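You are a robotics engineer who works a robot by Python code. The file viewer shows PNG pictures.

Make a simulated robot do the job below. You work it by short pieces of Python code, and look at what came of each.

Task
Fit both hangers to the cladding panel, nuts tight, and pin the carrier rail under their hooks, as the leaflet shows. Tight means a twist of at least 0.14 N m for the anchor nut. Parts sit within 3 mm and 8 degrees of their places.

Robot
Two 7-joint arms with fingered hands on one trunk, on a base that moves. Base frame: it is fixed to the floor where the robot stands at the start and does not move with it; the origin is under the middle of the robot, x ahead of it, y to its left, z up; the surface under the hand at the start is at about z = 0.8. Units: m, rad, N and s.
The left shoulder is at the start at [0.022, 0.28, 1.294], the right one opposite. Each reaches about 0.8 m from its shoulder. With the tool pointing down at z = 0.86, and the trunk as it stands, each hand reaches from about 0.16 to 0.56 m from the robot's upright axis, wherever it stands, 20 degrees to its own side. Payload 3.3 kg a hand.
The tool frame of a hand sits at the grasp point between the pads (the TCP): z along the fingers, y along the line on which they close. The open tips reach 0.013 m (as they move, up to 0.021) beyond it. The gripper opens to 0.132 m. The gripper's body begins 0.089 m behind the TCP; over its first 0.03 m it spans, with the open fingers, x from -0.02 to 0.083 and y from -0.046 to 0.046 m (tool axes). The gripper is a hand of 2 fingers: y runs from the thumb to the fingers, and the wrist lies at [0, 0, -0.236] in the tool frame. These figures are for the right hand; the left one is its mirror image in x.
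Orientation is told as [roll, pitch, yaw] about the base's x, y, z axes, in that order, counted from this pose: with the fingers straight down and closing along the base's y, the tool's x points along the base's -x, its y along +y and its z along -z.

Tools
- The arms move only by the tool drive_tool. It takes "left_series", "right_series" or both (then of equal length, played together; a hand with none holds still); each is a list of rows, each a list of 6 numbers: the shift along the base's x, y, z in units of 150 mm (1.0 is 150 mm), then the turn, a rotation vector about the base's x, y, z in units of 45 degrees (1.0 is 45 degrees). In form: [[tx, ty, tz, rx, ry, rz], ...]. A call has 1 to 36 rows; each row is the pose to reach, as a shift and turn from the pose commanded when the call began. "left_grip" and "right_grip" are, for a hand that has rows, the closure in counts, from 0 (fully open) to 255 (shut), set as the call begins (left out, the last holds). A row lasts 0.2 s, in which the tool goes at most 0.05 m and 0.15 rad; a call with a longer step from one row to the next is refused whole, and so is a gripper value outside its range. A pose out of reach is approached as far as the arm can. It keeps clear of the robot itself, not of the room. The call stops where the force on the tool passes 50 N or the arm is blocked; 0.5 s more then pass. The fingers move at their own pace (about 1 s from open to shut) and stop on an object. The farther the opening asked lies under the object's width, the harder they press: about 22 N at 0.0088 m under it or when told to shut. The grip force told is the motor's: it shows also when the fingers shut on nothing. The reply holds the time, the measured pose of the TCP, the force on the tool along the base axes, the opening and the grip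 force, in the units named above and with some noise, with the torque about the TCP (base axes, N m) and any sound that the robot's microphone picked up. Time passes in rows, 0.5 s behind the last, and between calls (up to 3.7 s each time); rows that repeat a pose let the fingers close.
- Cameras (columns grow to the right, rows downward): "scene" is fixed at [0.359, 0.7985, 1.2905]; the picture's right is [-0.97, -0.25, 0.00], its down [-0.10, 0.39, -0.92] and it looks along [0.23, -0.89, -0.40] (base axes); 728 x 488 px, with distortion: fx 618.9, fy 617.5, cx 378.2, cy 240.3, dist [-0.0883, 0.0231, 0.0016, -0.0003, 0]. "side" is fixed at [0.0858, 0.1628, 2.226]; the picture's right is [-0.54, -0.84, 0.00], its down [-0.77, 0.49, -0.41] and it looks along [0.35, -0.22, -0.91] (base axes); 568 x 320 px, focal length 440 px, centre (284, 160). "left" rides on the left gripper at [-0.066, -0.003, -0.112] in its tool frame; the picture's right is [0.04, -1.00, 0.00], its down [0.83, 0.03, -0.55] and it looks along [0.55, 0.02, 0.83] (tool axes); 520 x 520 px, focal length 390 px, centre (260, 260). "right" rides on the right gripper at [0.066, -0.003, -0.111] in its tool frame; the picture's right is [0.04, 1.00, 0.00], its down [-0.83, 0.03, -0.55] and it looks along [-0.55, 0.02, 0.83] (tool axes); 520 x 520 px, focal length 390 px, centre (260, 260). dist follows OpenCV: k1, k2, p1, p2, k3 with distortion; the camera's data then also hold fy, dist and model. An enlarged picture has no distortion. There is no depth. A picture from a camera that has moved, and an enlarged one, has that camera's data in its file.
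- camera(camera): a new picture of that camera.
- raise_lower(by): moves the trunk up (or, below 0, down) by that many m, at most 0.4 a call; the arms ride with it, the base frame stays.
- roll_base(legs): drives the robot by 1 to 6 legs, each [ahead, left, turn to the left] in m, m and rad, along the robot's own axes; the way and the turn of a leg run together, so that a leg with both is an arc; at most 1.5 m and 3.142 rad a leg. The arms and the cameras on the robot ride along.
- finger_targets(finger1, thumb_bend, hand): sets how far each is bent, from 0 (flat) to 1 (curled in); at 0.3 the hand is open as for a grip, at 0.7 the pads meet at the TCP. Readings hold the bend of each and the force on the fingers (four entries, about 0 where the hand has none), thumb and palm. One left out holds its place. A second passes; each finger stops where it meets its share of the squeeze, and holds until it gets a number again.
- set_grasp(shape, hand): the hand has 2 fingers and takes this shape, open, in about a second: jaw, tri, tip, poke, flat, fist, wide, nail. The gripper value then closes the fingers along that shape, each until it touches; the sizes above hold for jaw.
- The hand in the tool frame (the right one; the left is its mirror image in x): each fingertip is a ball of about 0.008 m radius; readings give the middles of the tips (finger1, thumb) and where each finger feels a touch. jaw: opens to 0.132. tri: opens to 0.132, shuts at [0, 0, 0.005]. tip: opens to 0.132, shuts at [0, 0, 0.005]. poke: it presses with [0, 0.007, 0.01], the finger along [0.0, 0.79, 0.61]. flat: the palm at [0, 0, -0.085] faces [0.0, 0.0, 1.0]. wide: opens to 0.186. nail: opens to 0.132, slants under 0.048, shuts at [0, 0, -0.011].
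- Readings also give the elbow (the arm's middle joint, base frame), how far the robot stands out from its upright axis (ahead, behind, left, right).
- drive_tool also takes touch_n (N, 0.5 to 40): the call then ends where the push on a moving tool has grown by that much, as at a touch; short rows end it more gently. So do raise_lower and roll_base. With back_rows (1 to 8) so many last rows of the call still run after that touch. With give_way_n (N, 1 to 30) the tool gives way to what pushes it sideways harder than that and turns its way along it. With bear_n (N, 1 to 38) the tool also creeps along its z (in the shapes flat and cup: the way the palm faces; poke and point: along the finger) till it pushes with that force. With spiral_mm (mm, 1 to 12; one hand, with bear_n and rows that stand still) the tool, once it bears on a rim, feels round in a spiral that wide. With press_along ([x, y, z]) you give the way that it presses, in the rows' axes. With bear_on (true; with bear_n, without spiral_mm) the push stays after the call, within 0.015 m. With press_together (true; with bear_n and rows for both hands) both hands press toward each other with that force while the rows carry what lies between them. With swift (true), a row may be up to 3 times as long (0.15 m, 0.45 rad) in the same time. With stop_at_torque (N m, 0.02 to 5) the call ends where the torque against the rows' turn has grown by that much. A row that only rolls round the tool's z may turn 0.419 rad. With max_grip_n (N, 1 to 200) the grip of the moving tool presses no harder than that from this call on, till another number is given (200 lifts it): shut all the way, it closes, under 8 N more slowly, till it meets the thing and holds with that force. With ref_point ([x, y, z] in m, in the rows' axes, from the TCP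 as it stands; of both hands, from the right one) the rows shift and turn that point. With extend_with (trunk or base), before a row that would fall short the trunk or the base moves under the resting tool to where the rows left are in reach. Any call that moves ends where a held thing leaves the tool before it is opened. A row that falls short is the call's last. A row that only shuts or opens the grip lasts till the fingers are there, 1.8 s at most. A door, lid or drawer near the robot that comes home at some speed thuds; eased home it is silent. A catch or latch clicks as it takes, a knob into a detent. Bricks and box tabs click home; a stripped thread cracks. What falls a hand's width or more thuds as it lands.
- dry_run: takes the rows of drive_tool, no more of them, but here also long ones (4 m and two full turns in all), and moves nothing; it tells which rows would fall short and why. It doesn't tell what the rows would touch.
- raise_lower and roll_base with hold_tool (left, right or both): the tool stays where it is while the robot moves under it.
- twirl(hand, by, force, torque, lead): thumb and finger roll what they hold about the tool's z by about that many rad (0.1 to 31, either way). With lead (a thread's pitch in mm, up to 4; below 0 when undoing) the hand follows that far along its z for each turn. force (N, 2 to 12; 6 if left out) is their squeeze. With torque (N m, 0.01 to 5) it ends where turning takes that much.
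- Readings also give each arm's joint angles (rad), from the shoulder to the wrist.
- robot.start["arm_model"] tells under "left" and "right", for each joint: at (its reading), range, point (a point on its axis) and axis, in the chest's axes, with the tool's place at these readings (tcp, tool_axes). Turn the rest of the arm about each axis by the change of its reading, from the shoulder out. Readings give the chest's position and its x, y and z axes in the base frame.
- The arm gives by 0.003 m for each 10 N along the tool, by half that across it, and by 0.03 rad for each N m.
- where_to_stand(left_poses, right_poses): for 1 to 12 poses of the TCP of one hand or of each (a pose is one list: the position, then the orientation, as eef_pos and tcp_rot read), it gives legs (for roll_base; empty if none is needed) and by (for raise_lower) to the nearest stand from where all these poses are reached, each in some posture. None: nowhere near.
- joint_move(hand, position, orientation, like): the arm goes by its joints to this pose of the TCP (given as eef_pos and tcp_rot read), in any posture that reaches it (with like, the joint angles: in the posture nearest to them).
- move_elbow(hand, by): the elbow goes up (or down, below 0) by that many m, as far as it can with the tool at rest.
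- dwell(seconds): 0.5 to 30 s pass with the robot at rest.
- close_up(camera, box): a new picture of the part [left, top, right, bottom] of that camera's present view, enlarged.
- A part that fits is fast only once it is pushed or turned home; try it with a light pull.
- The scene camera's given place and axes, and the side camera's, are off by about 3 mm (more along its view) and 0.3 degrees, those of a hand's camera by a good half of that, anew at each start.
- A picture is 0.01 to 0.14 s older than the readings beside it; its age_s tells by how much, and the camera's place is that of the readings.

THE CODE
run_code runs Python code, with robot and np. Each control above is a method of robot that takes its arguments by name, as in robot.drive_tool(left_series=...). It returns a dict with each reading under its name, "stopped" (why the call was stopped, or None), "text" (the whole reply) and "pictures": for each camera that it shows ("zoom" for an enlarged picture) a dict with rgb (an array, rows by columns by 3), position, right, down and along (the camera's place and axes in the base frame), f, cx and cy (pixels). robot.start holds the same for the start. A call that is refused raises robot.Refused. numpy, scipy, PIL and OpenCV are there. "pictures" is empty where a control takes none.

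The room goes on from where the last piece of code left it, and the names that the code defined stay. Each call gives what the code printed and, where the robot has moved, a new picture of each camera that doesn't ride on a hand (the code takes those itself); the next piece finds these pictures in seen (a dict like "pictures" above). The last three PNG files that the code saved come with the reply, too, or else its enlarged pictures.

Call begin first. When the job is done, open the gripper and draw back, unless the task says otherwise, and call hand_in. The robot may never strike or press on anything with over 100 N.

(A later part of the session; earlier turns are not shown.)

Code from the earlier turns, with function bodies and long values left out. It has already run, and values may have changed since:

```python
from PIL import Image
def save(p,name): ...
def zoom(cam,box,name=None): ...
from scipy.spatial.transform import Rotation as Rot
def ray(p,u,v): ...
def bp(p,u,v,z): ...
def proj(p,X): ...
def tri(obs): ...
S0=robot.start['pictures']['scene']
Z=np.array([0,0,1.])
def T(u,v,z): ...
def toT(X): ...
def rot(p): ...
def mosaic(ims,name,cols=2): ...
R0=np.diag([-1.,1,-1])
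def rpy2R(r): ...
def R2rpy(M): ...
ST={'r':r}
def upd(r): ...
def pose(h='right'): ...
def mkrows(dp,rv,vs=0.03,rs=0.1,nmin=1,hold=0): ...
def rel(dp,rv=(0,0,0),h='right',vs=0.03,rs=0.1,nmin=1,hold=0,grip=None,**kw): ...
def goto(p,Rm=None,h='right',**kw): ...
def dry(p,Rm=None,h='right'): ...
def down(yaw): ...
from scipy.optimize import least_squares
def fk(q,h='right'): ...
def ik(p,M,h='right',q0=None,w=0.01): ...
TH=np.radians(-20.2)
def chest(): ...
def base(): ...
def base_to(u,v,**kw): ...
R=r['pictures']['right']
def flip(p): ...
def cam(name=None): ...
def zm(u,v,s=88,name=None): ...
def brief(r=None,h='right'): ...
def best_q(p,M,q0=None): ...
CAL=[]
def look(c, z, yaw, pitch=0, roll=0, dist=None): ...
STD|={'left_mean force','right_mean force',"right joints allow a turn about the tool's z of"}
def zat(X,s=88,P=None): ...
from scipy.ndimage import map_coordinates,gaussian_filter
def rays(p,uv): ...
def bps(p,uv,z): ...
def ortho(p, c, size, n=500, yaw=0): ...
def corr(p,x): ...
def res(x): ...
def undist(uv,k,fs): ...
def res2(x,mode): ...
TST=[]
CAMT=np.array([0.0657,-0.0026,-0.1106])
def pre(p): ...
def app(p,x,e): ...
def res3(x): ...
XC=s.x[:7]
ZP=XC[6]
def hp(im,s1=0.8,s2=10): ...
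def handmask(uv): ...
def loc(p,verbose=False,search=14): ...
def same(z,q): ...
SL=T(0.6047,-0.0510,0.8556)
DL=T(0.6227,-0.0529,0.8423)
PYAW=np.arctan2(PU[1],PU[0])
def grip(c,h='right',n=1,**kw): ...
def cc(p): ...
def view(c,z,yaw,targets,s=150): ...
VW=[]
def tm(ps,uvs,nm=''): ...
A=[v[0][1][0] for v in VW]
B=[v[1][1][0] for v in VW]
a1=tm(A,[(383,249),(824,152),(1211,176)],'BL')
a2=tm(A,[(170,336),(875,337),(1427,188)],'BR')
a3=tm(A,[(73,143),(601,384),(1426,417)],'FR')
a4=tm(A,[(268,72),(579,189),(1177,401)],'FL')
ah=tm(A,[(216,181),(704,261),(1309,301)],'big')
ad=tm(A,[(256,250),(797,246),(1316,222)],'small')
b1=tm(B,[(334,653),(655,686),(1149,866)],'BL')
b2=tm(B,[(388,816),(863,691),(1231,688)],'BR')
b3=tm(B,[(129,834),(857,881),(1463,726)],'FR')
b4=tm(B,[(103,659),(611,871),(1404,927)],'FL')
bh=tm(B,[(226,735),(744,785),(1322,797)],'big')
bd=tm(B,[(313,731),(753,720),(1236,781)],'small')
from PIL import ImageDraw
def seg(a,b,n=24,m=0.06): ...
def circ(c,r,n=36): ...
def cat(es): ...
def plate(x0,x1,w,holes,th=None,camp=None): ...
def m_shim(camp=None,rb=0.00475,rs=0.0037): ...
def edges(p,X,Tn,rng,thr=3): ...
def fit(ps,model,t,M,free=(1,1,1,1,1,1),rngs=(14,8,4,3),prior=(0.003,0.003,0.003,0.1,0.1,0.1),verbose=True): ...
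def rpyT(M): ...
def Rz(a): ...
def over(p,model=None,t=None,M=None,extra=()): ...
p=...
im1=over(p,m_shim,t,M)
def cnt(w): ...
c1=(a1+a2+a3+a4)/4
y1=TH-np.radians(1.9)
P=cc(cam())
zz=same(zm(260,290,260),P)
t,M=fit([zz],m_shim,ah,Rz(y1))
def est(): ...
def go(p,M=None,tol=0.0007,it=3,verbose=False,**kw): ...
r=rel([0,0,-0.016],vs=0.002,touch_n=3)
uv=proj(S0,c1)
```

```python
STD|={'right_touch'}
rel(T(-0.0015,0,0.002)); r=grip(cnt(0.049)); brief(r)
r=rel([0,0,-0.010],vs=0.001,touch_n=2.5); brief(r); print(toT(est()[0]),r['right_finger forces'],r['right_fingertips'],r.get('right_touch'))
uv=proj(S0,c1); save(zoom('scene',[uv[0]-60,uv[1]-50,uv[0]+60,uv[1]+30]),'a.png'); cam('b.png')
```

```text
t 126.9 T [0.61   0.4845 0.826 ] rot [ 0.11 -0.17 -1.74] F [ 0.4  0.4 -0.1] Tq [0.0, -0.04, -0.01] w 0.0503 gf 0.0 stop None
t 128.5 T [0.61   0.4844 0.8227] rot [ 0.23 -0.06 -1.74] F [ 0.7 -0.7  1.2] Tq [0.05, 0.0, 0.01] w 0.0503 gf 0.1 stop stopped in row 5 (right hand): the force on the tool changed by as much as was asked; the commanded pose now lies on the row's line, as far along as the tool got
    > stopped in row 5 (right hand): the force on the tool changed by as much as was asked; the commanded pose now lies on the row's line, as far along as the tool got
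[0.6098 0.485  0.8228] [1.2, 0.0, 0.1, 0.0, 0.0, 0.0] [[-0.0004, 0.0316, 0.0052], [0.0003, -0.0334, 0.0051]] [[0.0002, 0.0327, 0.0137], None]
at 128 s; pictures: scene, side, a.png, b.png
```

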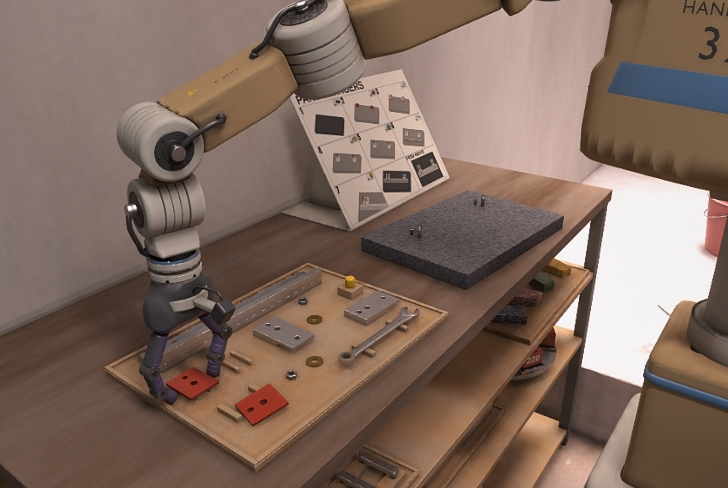

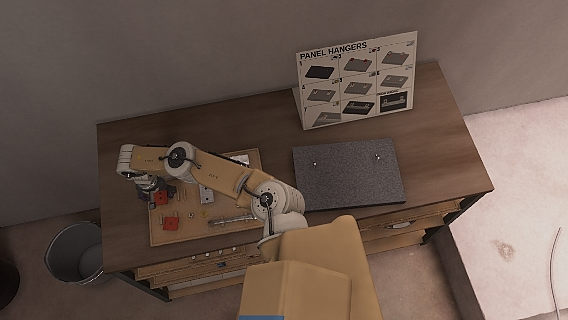

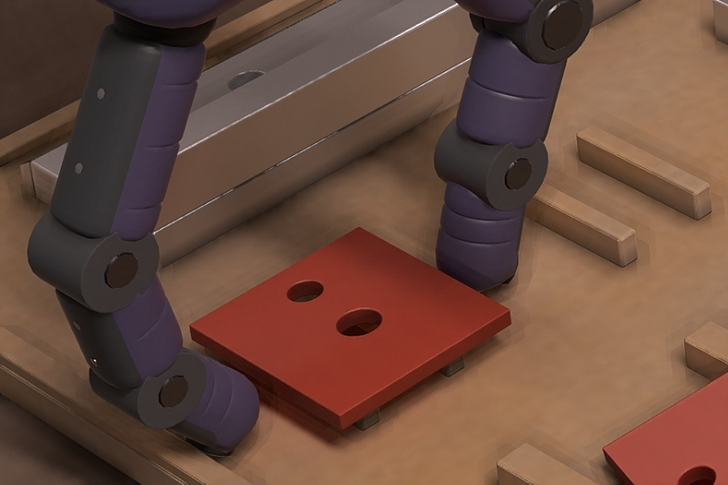

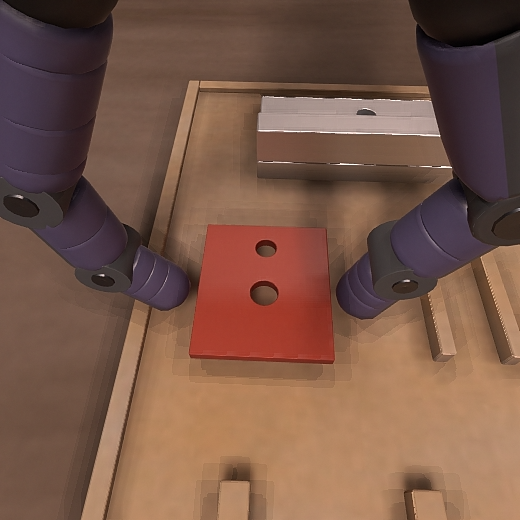

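```python
rel([0,0,0.0012]); r=grip(cnt(0.030),max_grip_n=10); brief(r); print(r['right_finger forces'],r['right_fingertips'],r.get('right_touch'))
r=rel([0,0,0.04],vs=0.008); brief(r); print(r['right_finger forces'],r['right_fingertips'],r.get('right_touch'))
FLIP=R0.copy()
def held(model,t_tool,M_tool=None,box=(260,285,200),**kw):
    P=cc(cam()); z=same(zm(*box),P)
    # tool frame taken from the camera itself
    tp,tR=toolof(P)
    M_tool=FLIP if M_tool is None else M_tool
    t,M=fit([z],model,tp+tR@t_tool,tR@M_tool,verbose=False,**kw)
    tt=tR.T@(t-tp); MM=tR.T@M
    print('held at',(tt*1000).round(2),'rpy',Rot.from_matrix(FLIP.T@MM).as_euler('xyz',degrees=True).round(2))
    return tt,MM,over(z,model,t,M)
_q=[cc(p) for p in CAL+TST]
CR=Rot.from_matrix([p['tR'].T@np.array([p['right'],p['down'],p['along']]).T for p in _q]).mean().as_matrix()
CP=np.mean([p['tR'].T@(p['position']-p['tp']) for p in _q],0); print(CP)
def toolof(P):
    tR=np.array([P['right'],P['down'],P['along']]).T@CR.T
    return P['position']-tR@CP,tR
ht,hM,im=held(m_shim,np.array([0.003,0,0.0035]))
uv=proj(S0,pose()[0]); a=zoom('scene',[uv[0]-60,uv[1]-50,uv[0]+60,uv[1]+30])
mosaic([im,a['rgb']],'a.png')
```

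```text
t 130.2 T [0.611  0.4844 0.8253] rot [ 0.11 -0.06 -1.74] F [-0.7  0.5 -0.8] Tq [-0.03, 0.02, -0.02] w 0.0389 gf 9.8 stop None
[8.8, 0.0, 0.1, 0.1, 9.0, 0.0] [[0.0001, 0.0272, 0.0045], [0.0002, -0.0282, 0.0047]] [[-0.0002, 0.0215, 0.0057], [-0.0003, -0.0219, 0.0049]]
t 131.7 T [0.6096 0.4845 0.8661] rot [ 0.11 -0.17 -1.74] F [ 0.1 -0.7  0. ] Tq [0.03, -0.01, 0.02] w 0.0389 gf 10.1 stop None
[9.0, 0.0, 0.0, 0.0, 9.1, 0.0] [[0.0001, 0.0272, 0.0045], [0.0002, -0.0282, 0.0047]] [[-0.0003, 0.0216, 0.0047], [-0.0005, -0.0219, 0.0048]]
[ 0.0646 -0.0016 -0.1113]
held at [ 2.8  -0.07  3.86] rpy [-0.56  0.02 -0.32]
at 132 s; pictures: scene, side, a.png
```

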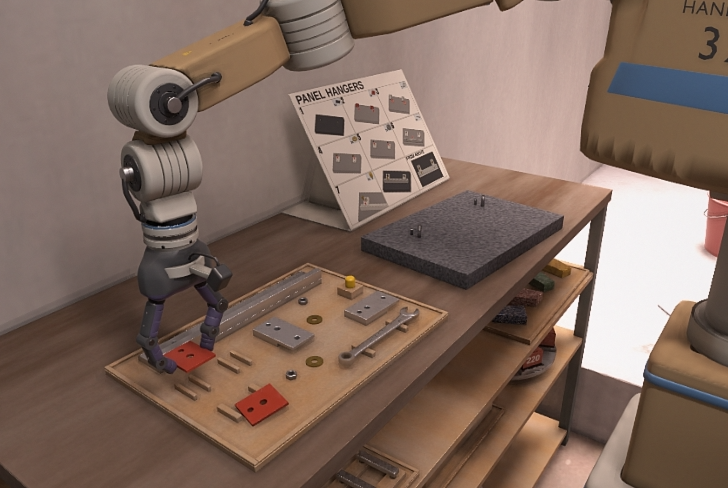

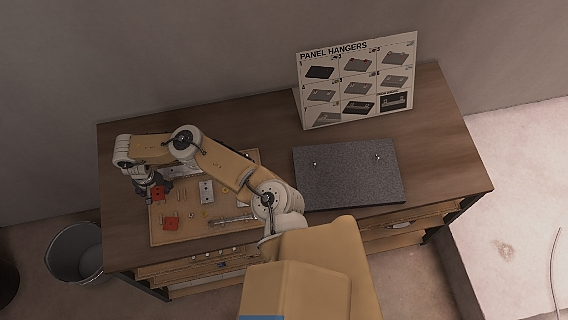

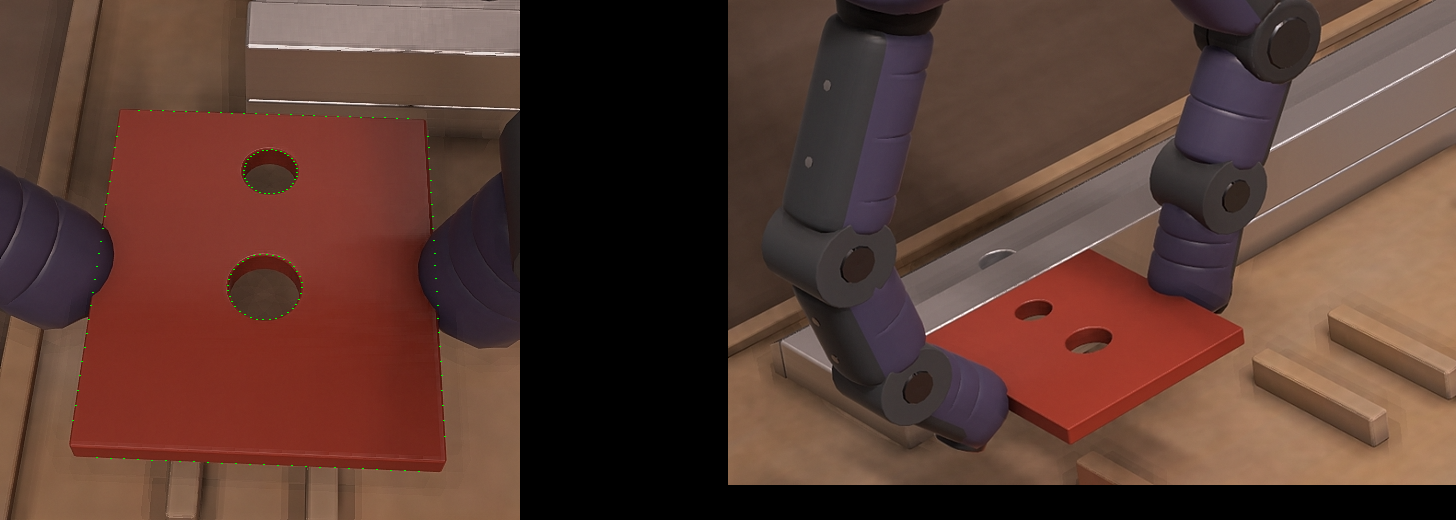

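```python
goto(T(0.6,0.36,0.92),down(PYAW),vs=0.02); brief()
base_to(0.05,-0.28); brief()
def partpose(ht,hM):
    P=loc(cam()); tp,tR=toolof(P); return tp+tR@ht,tR@hM,P,tp
def servo(ht,hM,tgt,Mt,tol=0.0003,rtol=0.006,it=6,level=True,ztol=0.001,**kw):
    for k in range(it+1):
        t,M,P,tp=partpose(ht,hM); d=tgt-t
        rv=Rot.from_matrix(Mt@M.T).as_rotvec() if Mt is not None else np.zeros(3)
        if not level: rv[:2]=0
        print('  err mm',(toT(d)*1000).round(2),'deg',np.degrees(toT(rv)).round(2),'F',toT(np.array(ST['r']['right_wrist_force'])).round(1),'' if P['ok'] else 'NOLOC')
        if (np.linalg.norm(d[:2])<tol and abs(d[2])<ztol and np.linalg.norm(rv)<rtol) or k==it: break
        if np.linalg.norm(rv)<rtol*0.7: rv=np.zeros(3)
        g=1.0 if np.linalg.norm(d)>0.002 else 0.7
        d=d*g
        if abs(d[2])<ztol*0.5: d[2]=0
        d=d-(Rot.from_rotvec(rv).apply(t-tp)-(t-tp))
        r=rel(d,rv,hold=1,**{'vs':0.01,**kw})
        if r['stopped'] or 'out of reach' in r['text']: brief(r); break
    return t,M,P
MP=Rz(PYAW)
goto(np.r_[SL[:2],0.89],down(PYAW),vs=0.02)
ht,hM,im=held(m_shim,ht,hM)
t,M,P=servo(ht,hM,np.r_[SL[:2],SL[2]+0.004+0.003],MP)
z=same(zm(260,285,200),P); save({'rgb':over(z,m_shim,t,M,[SL,DL])},'a.png')
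```

```text
t 134.3 T [0.5987 0.3607 0.9186] rot [-0.29  0.   -6.67] F [-0.3 -0.5 -0.2] Tq [0.01, 0.01, -0.03] w 0.0388 gf 10.1 stop None
base [ 0.0523 -0.275  88.7258] None
t 137.4 T [ 0.6016 -0.0253  0.9192] rot [-0.29  0.17 -6.96] F [ 0.4 -0.1 -0.8] Tq [0.02, 0.02, -0.01] w 0.0388 gf 10.0 stop None
held at [2.52 0.05 4.62] rpy [ 0.19 -0.5   0.06]
  err mm [  2.54   0.63 -21.93] deg [ 0.05  0.81 -0.08] F [0.3 0.2 0.6] 
  err mm [-0.36 -0.92  0.55] deg [-0.34 -0.26 -0.03] F [ 1.2  0.  -1.2] 
  err mm [ 0.36 -0.46 -0.12] deg [ 0.07 -0.01 -0.06] F [ 0.5  0.1 -0.2] 
  err mm [-0.39  0.18 -0.42] deg [ 0.05 -0.   -0.04] F [ 0.1 -0.1 -1.2] 
  err mm [-0.4   0.22 -0.44] deg [ 0.05 -0.   -0.04] F [-0.2  0.2  0.3] 
  err mm [-0.35  0.17 -0.43] deg [ 0.05 -0.   -0.04] F [ 1.3 -0.5  0. ] 
  err mm [-0.34  0.18 -0.42] deg [ 0.05 -0.01 -0.04] F [0.  0.4 0.1]
at 142 s; pictures: scene, side, a.png
```

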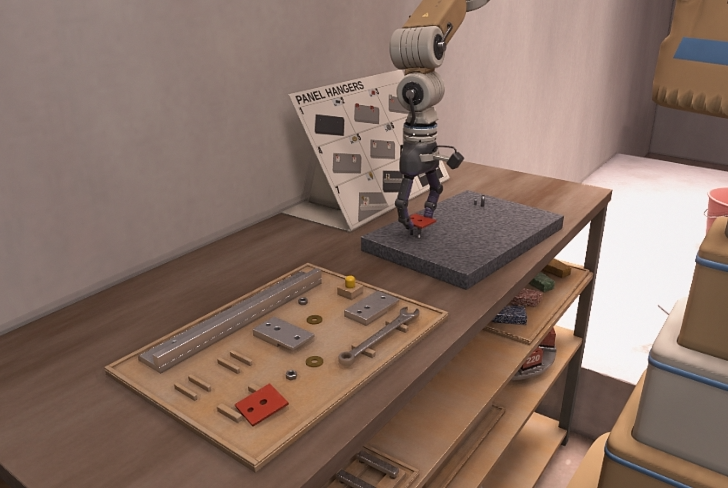

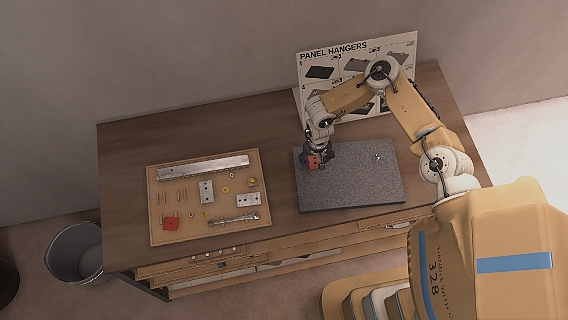

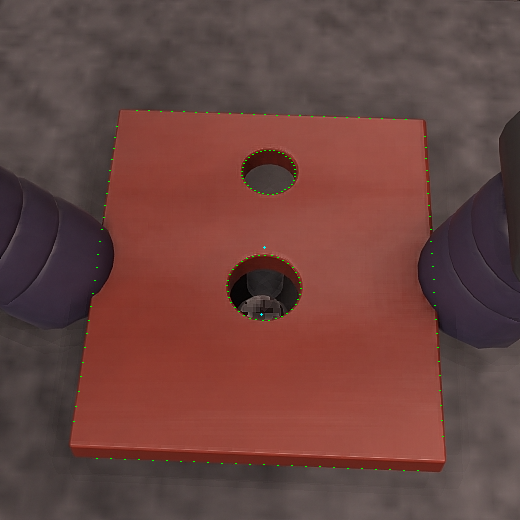

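```python
def step(ht,hM,tgt,z,Mt=None,tn=4,vs=0.002,g=1.0):
    t,M,P,tp=partpose(ht,hM); d=np.r_[(tgt-t)[:2]*g,z-t[2]]
    r=rel(d,vs=vs,touch_n=tn)
    t,M,P,tp=partpose(ht,hM)
    print('  z',t[2].round(4),'err mm',(toT(tgt-t)[:2]*1000).round(2),'rpy',rpyT(M),'F',toT(np.array(r['right_wrist_force'])).round(1),'STOP' if r['stopped'] else '',r['right_finger forces'])
    return t,M,P,r
ims=[]
for zt in [0.8555,0.849,0.844]:
    t,M,P,r=step(ht,hM,SL,zt); z=same(zm(260,285,200),P); ims.append(over(z,m_shim,t,M,[SL,DL]))
    if r['stopped']: break
mosaic(ims,'a.png',3)
```

```text
z 0.8564 err mm [ 0.2  -0.36] rpy [-0.1  -0.01 -6.4 ] F [ 0.5  0.3 -0.5]  [9.0, 0.0, 0.1, 0.0, 9.0, 0.0]
  z 0.8484 err mm [-0.26  0.32] rpy [-0.07  0.01 -6.38] F [ 0.1 -0.1  0.4]  [9.1, 0.1, 0.0, 0.0, 9.0, 0.0]
  z 0.8439 err mm [-0.51 -0.05] rpy [-0.08  0.02 -6.39] F [ 0.4  0.9 -0.2]  [8.9, 0.1, 0.0, 0.0, 9.1, 0.1]
at 145 s; pictures: scene, side, a.png
```

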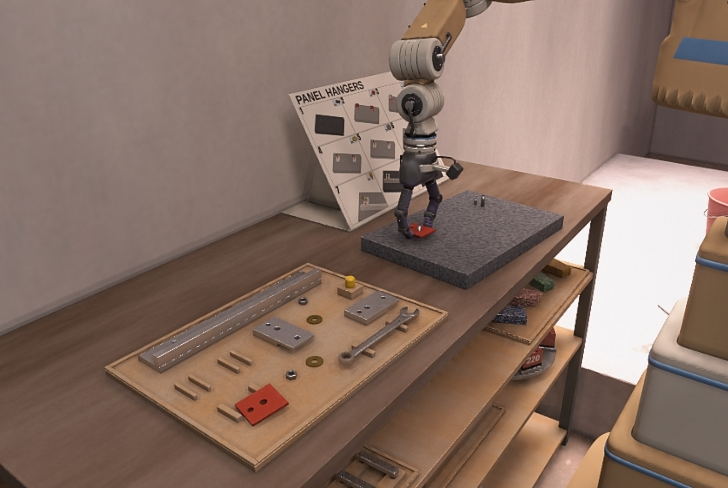

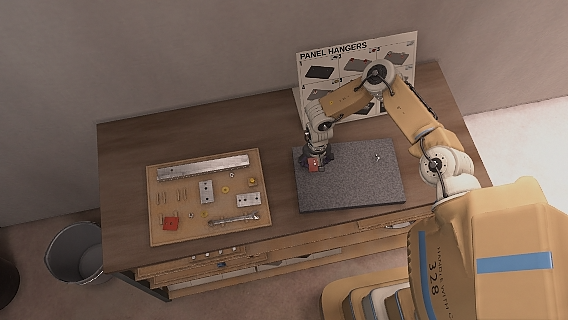

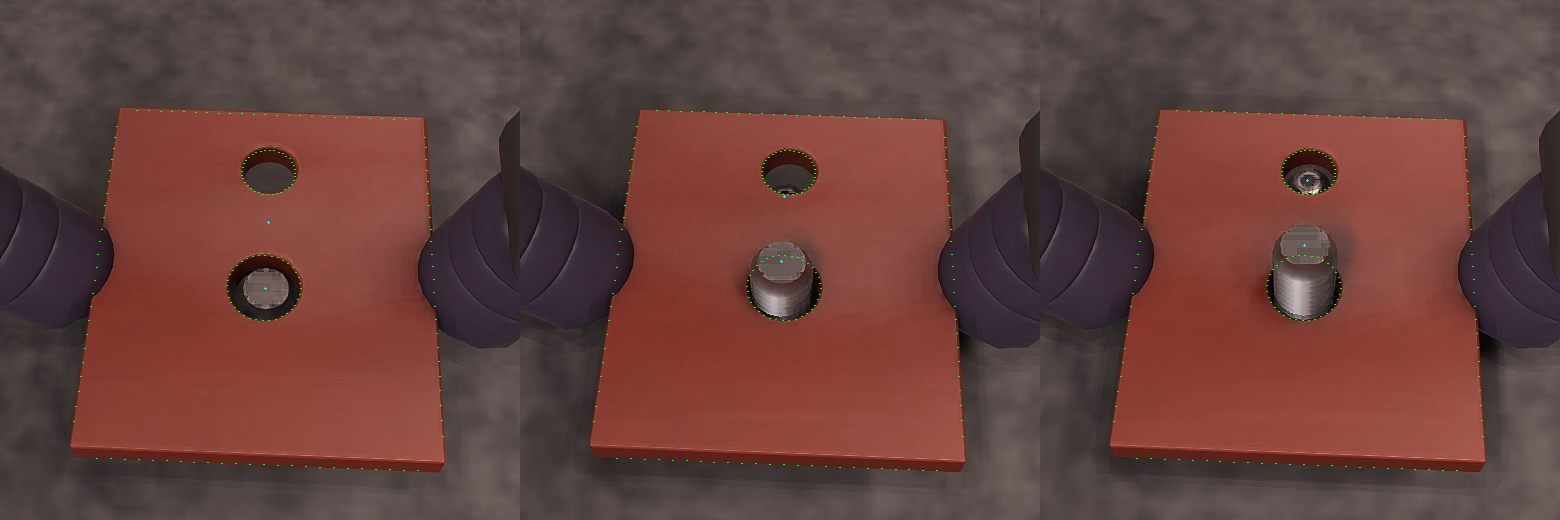

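```python
t,M,P,r=step(ht,hM,SL,0.837,tn=3,vs=0.001); print(toT(toolof(P)[0]),toT(est()[0]),r.get('right_touch'))
rel([0,0,0.0007])
r=grip(cnt(0.056)); brief(r)
r=rel([0,0,0.025],vs=0.01)
P=loc(cam()); uv=proj(P,np.r_[SL[:2],ZP]); z=same(zm(uv[0],uv[1],200),P)
t,M=fit([z],m_shim,np.r_[SL[:2],ZP+0.004],MP)
uv=proj(S0,SL); a=zoom('scene',[uv[0]-60,uv[1]-40,uv[0]+60,uv[1]+40])
mosaic([over(z,m_shim,t,M),a['rgb']],'a.png')
```

```text
z 0.8401 err mm [-0.09 -0.61] rpy [-0.03 -0.03 -6.4 ] F [ 0.1 -0.4 -0.1] STOP [9.1, 0.0, 0.1, 0.0, 9.1, 0.0]
[ 0.6073 -0.0507  0.8447] [ 0.6064 -0.0506  0.8449] [[-0.0005, 0.0228, 0.0056], [0.0004, -0.0211, 0.0047]]
t 148.4 T [ 0.6056 -0.0504  0.8448] rot [-0.29  0.52 -6.5 ] F [ 0.5 -0.8  0.7] Tq [0.02, -0.03, 0.01] w 0.0568 gf 0.1 stop None
fit n 165 med 0.32 inl 0.68 T [ 0.6057 -0.0509  0.8327] rpy [ 0.32  2.39 -6.3 ]
at 150 s; pictures: scene, side, a.png
```

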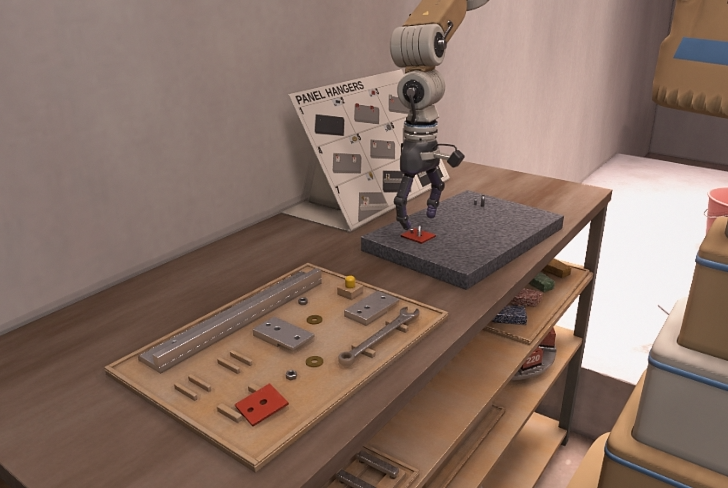

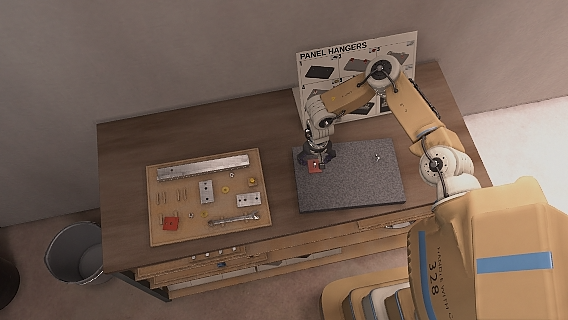

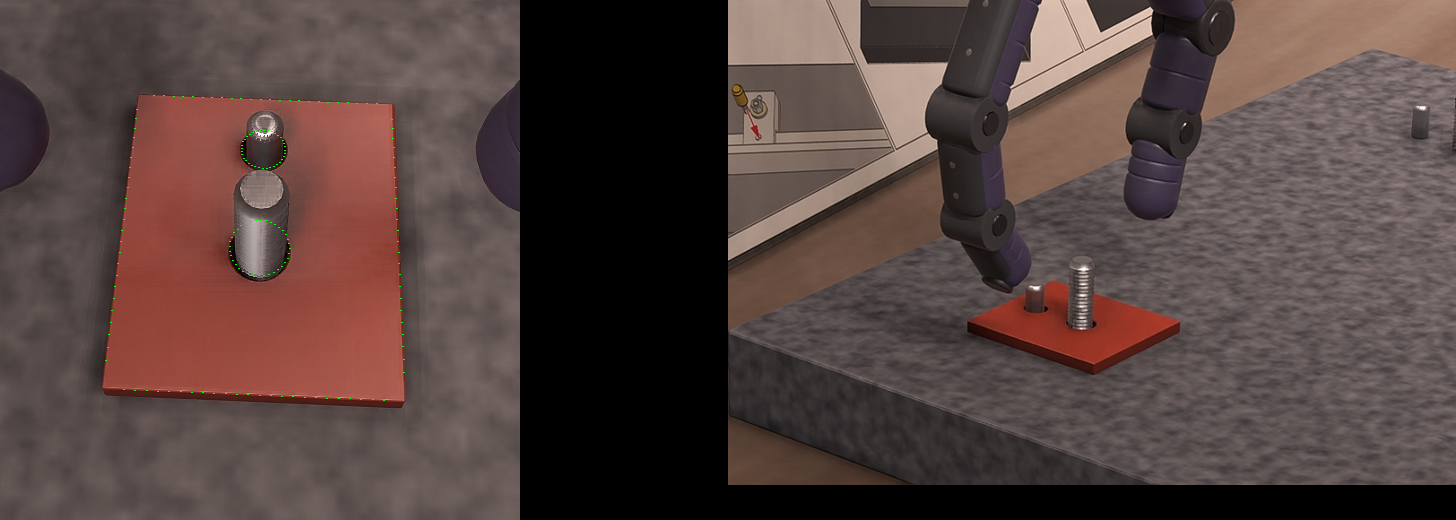

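```python
t,M=fit([z],m_shim,np.r_[SL[:2],ZP+0.004],MP,rngs=(5,3,2))
goto(T(0.58,-0.05,0.92),down(TH+np.radians(60)))
base_to(0.05,0.2); brief()
xs=(b1+b2-b3-b4); xs/=np.linalg.norm(xs); ys=(b1+b4-b2-b3); ys-=xs*(ys@xs); ys/=np.linalg.norm(ys); M2=np.c_[xs,ys,np.cross(xs,ys)]; print(rpyT(M2))
t2,M2=fit(B,m_shim,bh,M2,rngs=(8,5,4))
Mg=M2@R0
g2=t2+M2@np.array([0.004,0,0.0008+0.005])
grip(cnt(0.052))
go(g2+Z*0.022,Mg,verbose=True); brief()
P=cc(cam()); z=same(zm(260,310,240),P); t,M=fit([z],m_shim,t2,M2,rngs=(8,5,3),prior=(0.001,0.001,0.0005,0.01,0.01,0.02))
save({'rgb':over(z,m_shim,t,M)},'a.png')
```

```text
fit n 164 med 0.33 inl 0.71 T [ 0.6057 -0.0509  0.8327] rpy [ 0.33  2.4  -6.3 ]
base [ 0.0537  0.2095 88.6685] None
t 156.4 T [0.5783 0.4289 0.9186] rot [ 0.    0.   59.85] F [ 0.6 -0.8 -0.4] Tq [0.04, -0.01, 0.0] w 0.0563 gf 0.1 stop None
[-3.   10.31 72.96]
fit n 504 med 1.06 inl 0.48 T [0.5121 0.4585 0.8182] rpy [-2.59 10.76 72.97]
  go err [-64.5654  34.5982 -73.6093] [-9.5749  5.598  13.32  ]
  go err [-0.9847  0.7106 -0.543 ] [ 0.0354  0.033  -0.2411]
  go err [-0.6967 -0.8045  1.4301] [ 0.0469 -0.0467  0.228 ]
t 160.1 T [0.5134 0.4638 0.8458] rot [-2.52 10.77 73.2 ] F [-0.1  0.1 -0.2] Tq [0.01, 0.01, 0.01] w 0.0511 gf 0.0 stop None
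fit n 168 med 0.23 inl 0.99 T [0.5119 0.459  0.8183] rpy [-2.32  9.74 73.11]
at 160 s; pictures: scene, side, a.png
```

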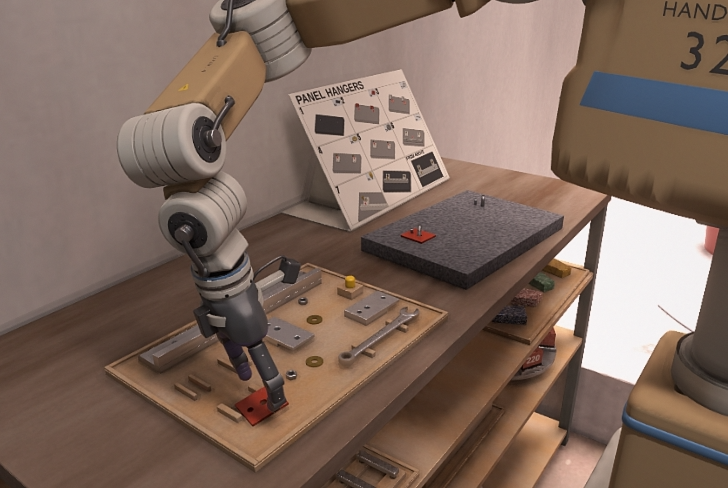

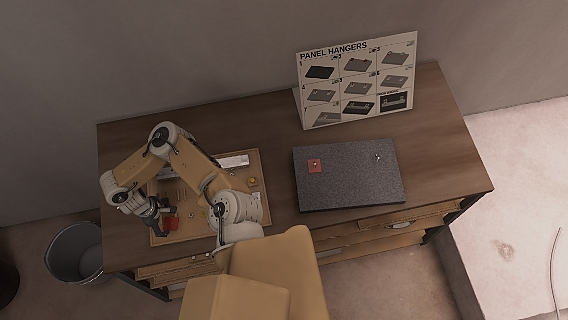

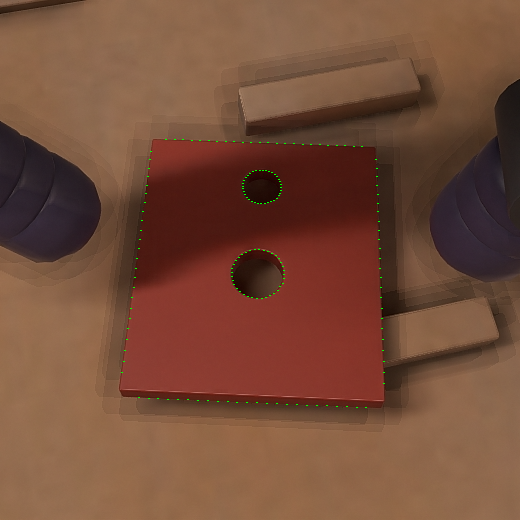

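```python
g2=t+M@np.array([0.0045,0,0.0008+0.005])
p0,_=est(); r=rel(g2+Z*0.005-p0,vs=0.003,touch_n=2.5); brief(r)
p0,_=est(); r=rel(g2-Z*0.003-p0,vs=0.001,touch_n=2.5); brief(r); print(toT(g2),toT(est()[0]),r.get('right_touch'))
P=cc(cam()); z=same(zm(260,285,240),P); tt,MM=fit([z],m_shim,t,M,rngs=(8,5,3),prior=(0.001,0.001,0.0005,0.01,0.01,0.02)); tp,tR=toolof(P); print(tR.T@(tt-tp)*1000)
uv=proj(S0,g2); a=zoom('scene',[uv[0]-60,uv[1]-45,uv[0]+60,uv[1]+35])
mosaic([over(z,m_shim,tt,MM),a['rgb']],'a.png')
```

```text
t 161.8 T [0.5135 0.4643 0.8283] rot [-2.52 10.94 73.2 ] F [ 0.4  0.6 -0.3] Tq [0.02, 0.01, 0.0] w 0.0511 gf 0.1 stop None
t 163.4 T [0.5129 0.4632 0.8249] rot [-2.58 10.94 73.26] F [-0.1 -0.7 -0.1] Tq [0.01, 0.01, -0.02] w 0.0511 gf 0.0 stop stopped in row 5 (right hand): the force on the tool changed by as much as was asked; the commanded pose now lies on the row's line, as far along as the tool got
    > stopped in row 5 (right hand): the force on the tool changed by as much as was asked; the commanded pose now lies on the row's line, as far along as the tool got
[0.5132 0.4643 0.8233] [0.5123 0.4635 0.8253] None
fit n 168 med 0.24 inl 0.99 T [0.5115 0.4576 0.8179] rpy [-2.37  9.84 73.12]
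[ 4.5217 -0.4123  8.5206]
at 163 s; pictures: scene, side, a.png
```

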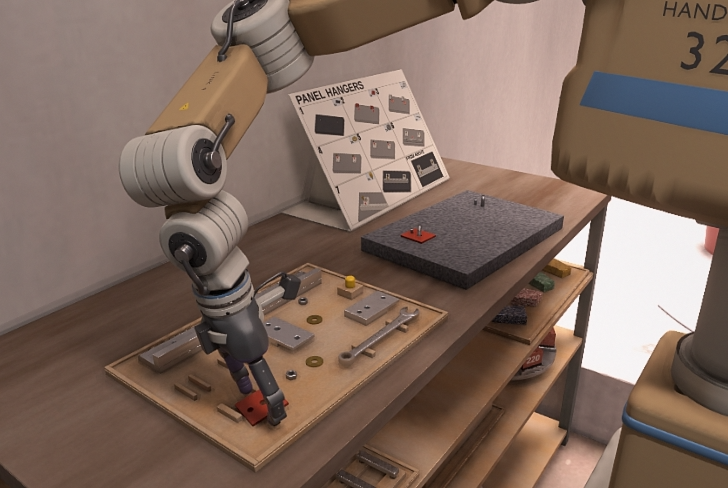

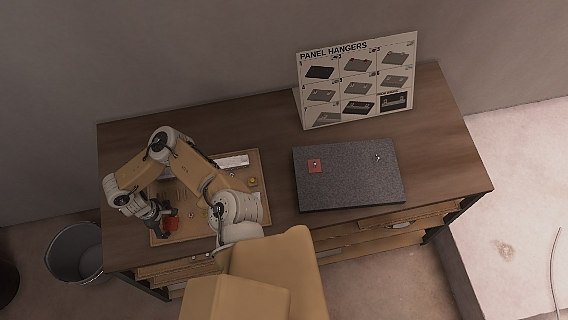

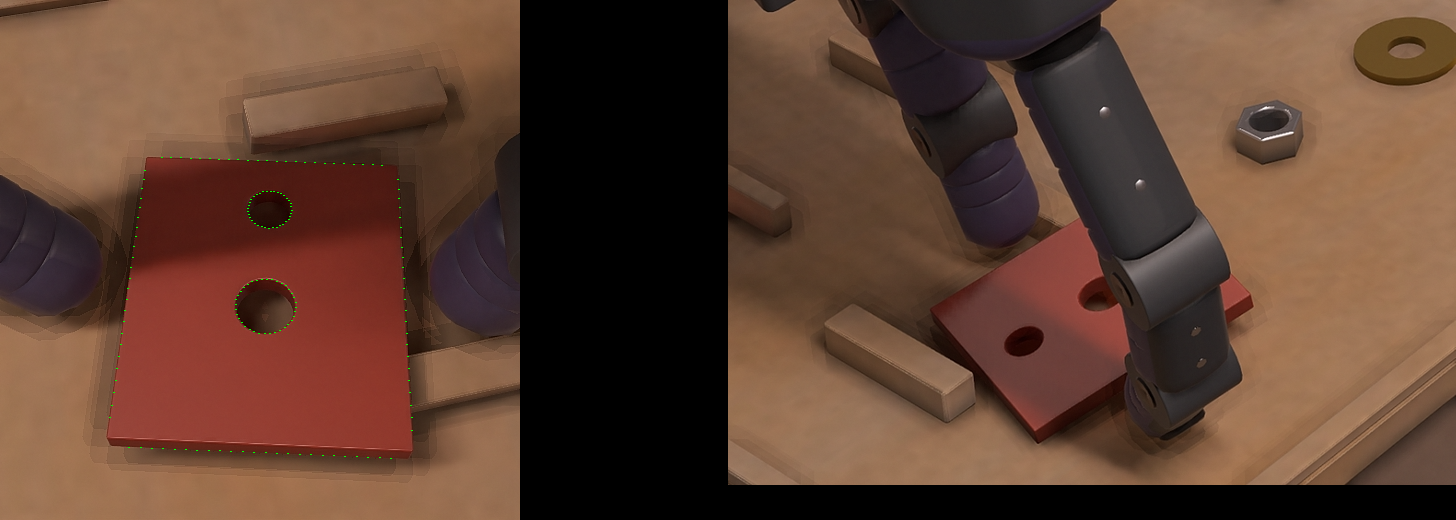

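```python
t2=(t+tt)/2; M2=MM
y2=TH+np.radians(73.0)
gc=t2+M2@np.array([0.003,0,0])
rel([0,0,0.004])
go(np.r_[gc[:2],0.828],down(y2),verbose=True)
r=rel([0,0,-0.009],vs=0.001,touch_n=2.5); brief(r); print(toT(gc),toT(est()[0]),r.get('right_touch'))
P=cc(cam()); z=same(zm(260,285,240),P); tt,MM=fit([z],m_shim,t2,M2,rngs=(8,5,3),prior=(0.001,0.001,0.0005,0.01,0.01,0.02)); tp,tR=toolof(P); print(tR.T@(tt-tp)*1000)
uv=proj(S0,g2); a=zoom('scene',[uv[0]-60,uv[1]-45,uv[0]+60,uv[1]+35])
mosaic([over(z,m_shim,tt,MM),a['rgb']],'a.png')
```

```text
go err [ 0.0954 -2.708  -1.3669] [10.2796 -4.5449 -0.5013]
  go err [-0.2998 -1.1161 -0.8173] [-0.4342  0.1862  0.0874]
  go err [-0.7273 -0.8638 -0.5718] [ 0.1137 -0.2296 -0.1984]
t 167.4 T [0.5107 0.4623 0.8286] rot [-0.06 -0.52 73.26] F [0.1 2.  0.8] Tq [0.04, -0.05, 0.11] w 0.0514 gf 0.0 stop stopped in row 4 (right hand): the force on the tool changed by as much as was asked; the commanded pose now lies on the row's line, as far along as the tool got
    > stopped in row 4 (right hand): the force on the tool changed by as much as was asked; the commanded pose now lies on the row's line, as far along as the tool got
[0.5125 0.4611 0.8176] [0.5106 0.462  0.8279] [None, [0.0057, -0.0398, 0.0104]]
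fit n 168 med 0.31 inl 0.99 T [0.5108 0.4587 0.8186] rpy [-2.68 10.21 73.11]
[ 3.1068 -0.6631  9.2585]
at 167 s; pictures: scene, side, a.png
```

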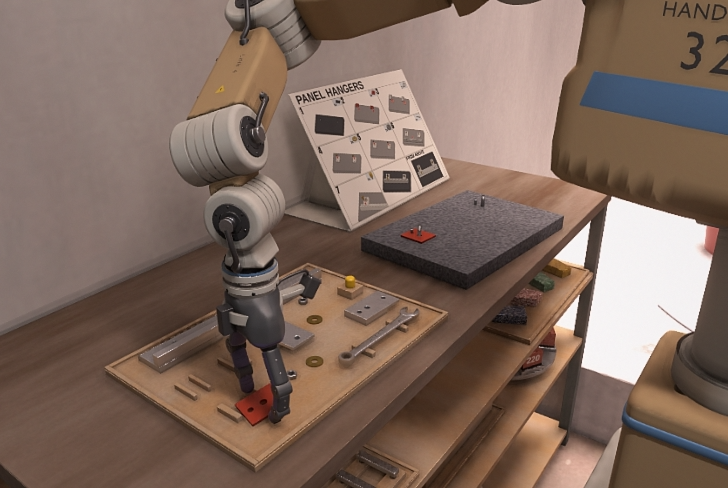

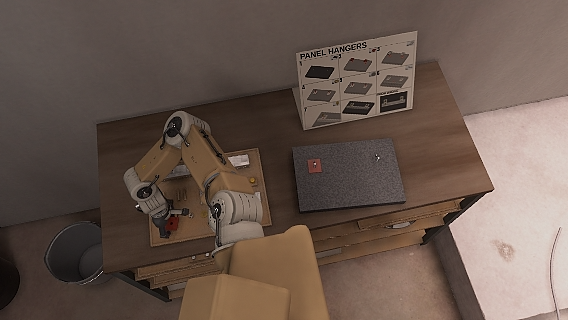

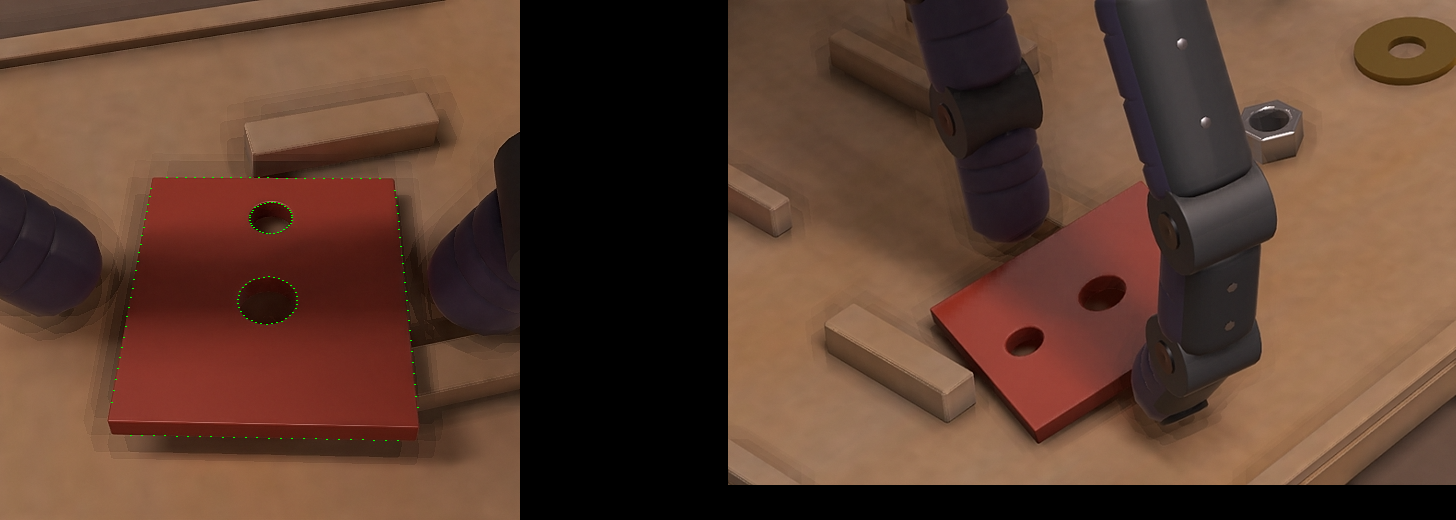

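```python
xg=Rz(y2)[:,0]
rel(xg*0.0025+Z*0.001-Rz(y2)[:,1]*0.0005); r=grip(cnt(0.0475)); print(r['right_width'])
r=rel([0,0,-0.009],vs=0.001,touch_n=2.5); brief(r); print(toT(gc),toT(est()[0]),r.get('right_touch'))
P=cc(cam()); z=same(zm(260,285,240),P); tt,MM=fit([z],m_shim,t2,M2,rngs=(8,5,3),prior=(0.001,0.001,0.0005,0.01,0.01,0.02)); tp,tR=toolof(P); print(tR.T@(tt-tp)*1000)
uv=proj(S0,g2); a=zoom('scene',[uv[0]-60,uv[1]-45,uv[0]+60,uv[1]+35])
mosaic([over(z,m_shim,tt,MM),a['rgb']],'a.png')
```

```text
0.0471
t 170.8 T [0.5123 0.4622 0.8238] rot [ 0.06 -0.11 72.68] F [-0.4  0.5  1.2] Tq [0.02, -0.01, 0.02] w 0.0475 gf 0.0 stop stopped in row 7 (right hand): the force on the tool changed by as much as was asked; the commanded pose now lies on the row's line, as far along as the tool got
    > stopped in row 7 (right hand): the force on the tool changed by as much as was asked; the commanded pose now lies on the row's line, as far along as the tool got
[0.5125 0.4611 0.8176] [0.5131 0.4622 0.8245] [None, [0.0067, -0.0338, 0.007]]
fit n 168 med 0.34 inl 0.96 T [0.5114 0.458  0.819 ] rpy [-2.52 10.09 73.04]
[4.403  0.0322 5.4532]
at 171 s; pictures: scene, side, a.png
```

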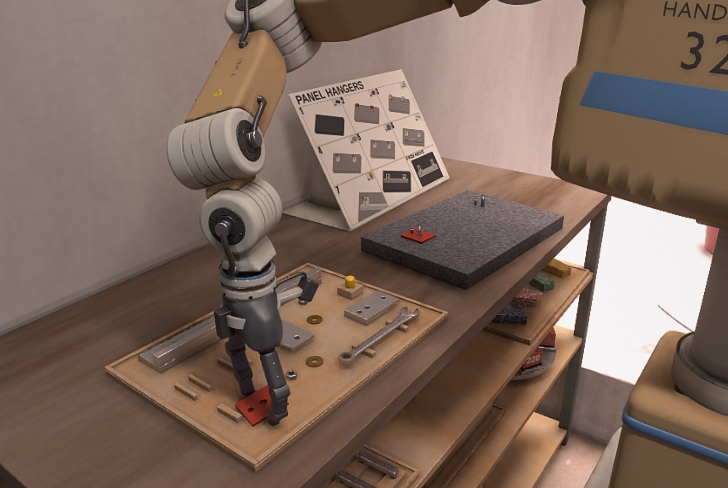

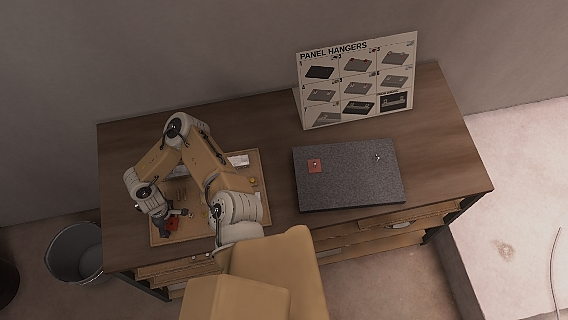

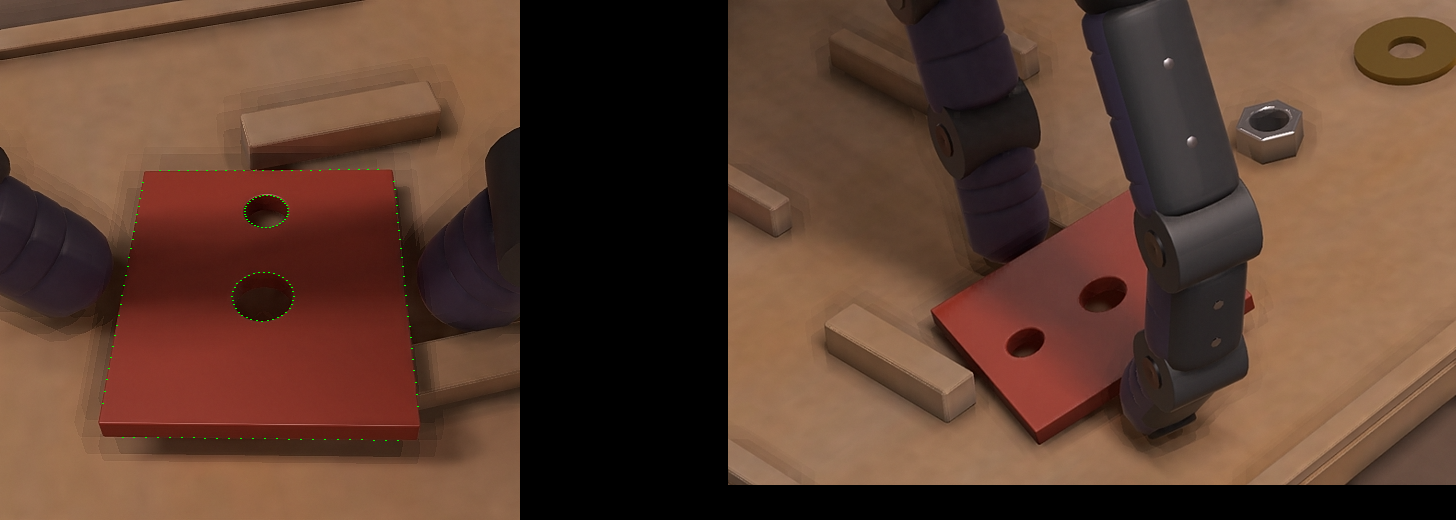

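```python
r=rel(xg*0.0008-Z*0.0012,touch_n=3); brief(r)
r=grip(cnt(0.030),max_grip_n=8); brief(r); print(r['right_finger forces'],r.get('right_touch'))
r=rel([0,0,0.04],vs=0.008); brief(r); print(r['right_finger forces'],r.get('right_touch'))
ht,hM,im=held(m_shim,tR.T@(tt-tp),tR.T@MM,rngs=(20,14,8,4,3))
uv=proj(S0,pose()[0]); a=zoom('scene',[uv[0]-60,uv[1]-50,uv[0]+60,uv[1]+30])
mosaic([im,a['rgb']],'a.png')
```

```text
t 171.1 T [0.5123 0.4621 0.8238] rot [ 0.06 -0.06 72.68] F [-1.3  0.6  0.8] Tq [-0.01, 0.01, 0.01] w 0.0475 gf 0.1 stop None
t 171.8 T [0.5124 0.4623 0.8234] rot [ 0.17 -0.06 72.68] F [ 0.1 -0.2  0.5] Tq [0.06, 0.02, 0.03] w 0.0413 gf 8.1 stop None
[3.4, 0.0, 0.0, 0.1, 3.2, 0.1] [[0.0003, 0.024, 0.0085], [0.0006, -0.0204, 0.0057]]
t 173.3 T [0.5134 0.4625 0.8623] rot [-0.23  0.23 72.63] F [ 0.3  0.4 -0.4] Tq [-0.04, -0.01, 0.01] w 0.0345 gf 7.5 stop None
[7.2, 0.1, 0.1, 0.0, 6.5, 0.0] [[-0.0001, 0.0243, 0.014], [-0.0007, -0.0184, 0.0049]]
held at [5.77 2.46 1.63] rpy [-14.36   8.67  -1.33]
at 173 s; pictures: scene, side, a.png
```

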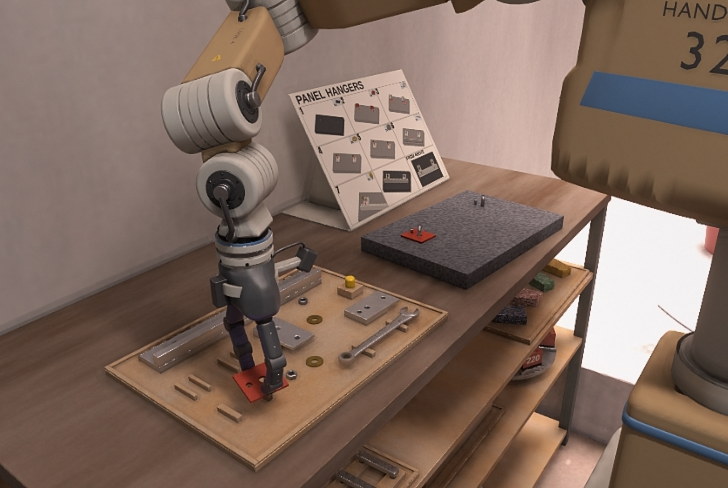

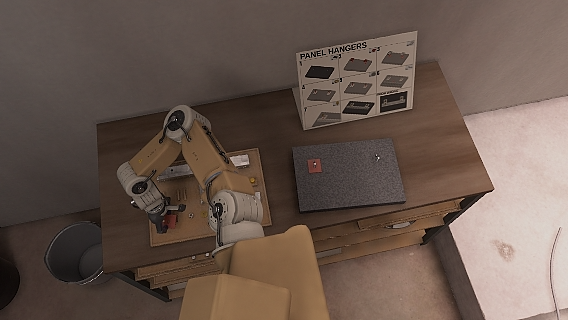

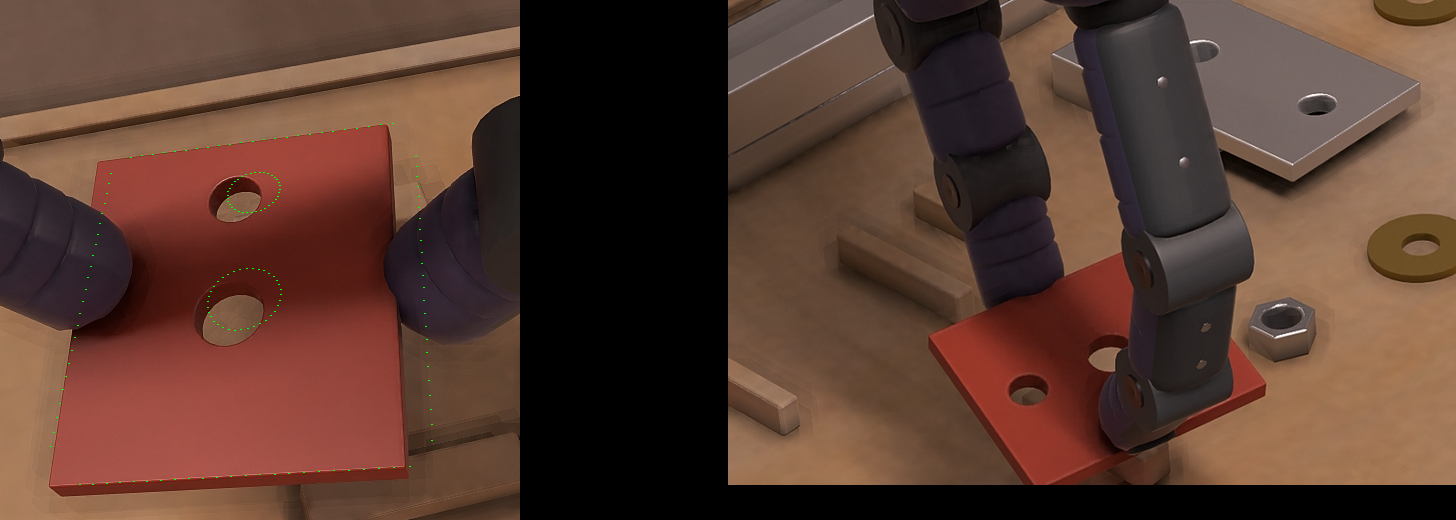

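```python
def pnp(z,Xs,uvs,t,M):
    Xs=np.array(Xs,float);uvs=np.array(uvs,float)
    f=lambda x:(proj(z,Xs@(Rot.from_rotvec(x[3:]).as_matrix()@M).T+t+x[:3])-uvs).ravel()
    s=least_squares(f,np.zeros(6),x_scale=[1e-3]*3+[0.03]*3); print('pnp rms',np.std(s.fun).round(2))
    return t+s.x[:3],Rot.from_rotvec(s.x[3:]).as_matrix()@M
SHP=[(0.028,0.022,0),(0.028,-0.022,0),(-0.022,-0.022,0),(-0.022,0.022,0),(0,0,0),(0.018,0,0)]
P=cc(cam()); z=same(zm(260,285,200),P); tp,tR=toolof(P)
t,M=pnp(z,SHP,[(97,162),(386,124),(405,466),(49,487),(229,314),(236,198)],tp+tR@ht,tR@hM)
ht,hM,im=held(m_shim,tR.T@(t-tp),tR.T@M,rngs=(5,3))
save({'rgb':im},'a.png')
print(ST['r']['right_width'])
P0=cc(flip(R)) if 'tp' in R else None
Rf=flip(R)
for uv in [(182,294),(175,334),(205,296),(199,336)]: print(toT(bp(corr(Rf,XC),*uv,0.8165)))
for uv in [(176,385),(190,393),(189,376),(207,386)]: print(toT(bp(S0,*uv,0.8165)))
Q=VW[2][0][0]; o,_=ortho(Q,T(0.61,0.44,0.8165),0.14,700); save({'rgb':o},'b.png')
```

```text
pnp rms 0.78
held at [4.57 4.56 8.09] rpy [-14.36   1.22   0.41]
0.0345
[0.6269 0.4246 0.8165]
[0.5867 0.4248 0.8165]
[0.6256 0.4026 0.8165]
[0.5857 0.4033 0.8165]
[0.6268 0.5029 0.8165]
[0.5997 0.5031 0.8165]
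[0.6284 0.4808 0.8165]
[0.5935 0.4813 0.8165]
at 173 s; pictures: a.png, b.png
```

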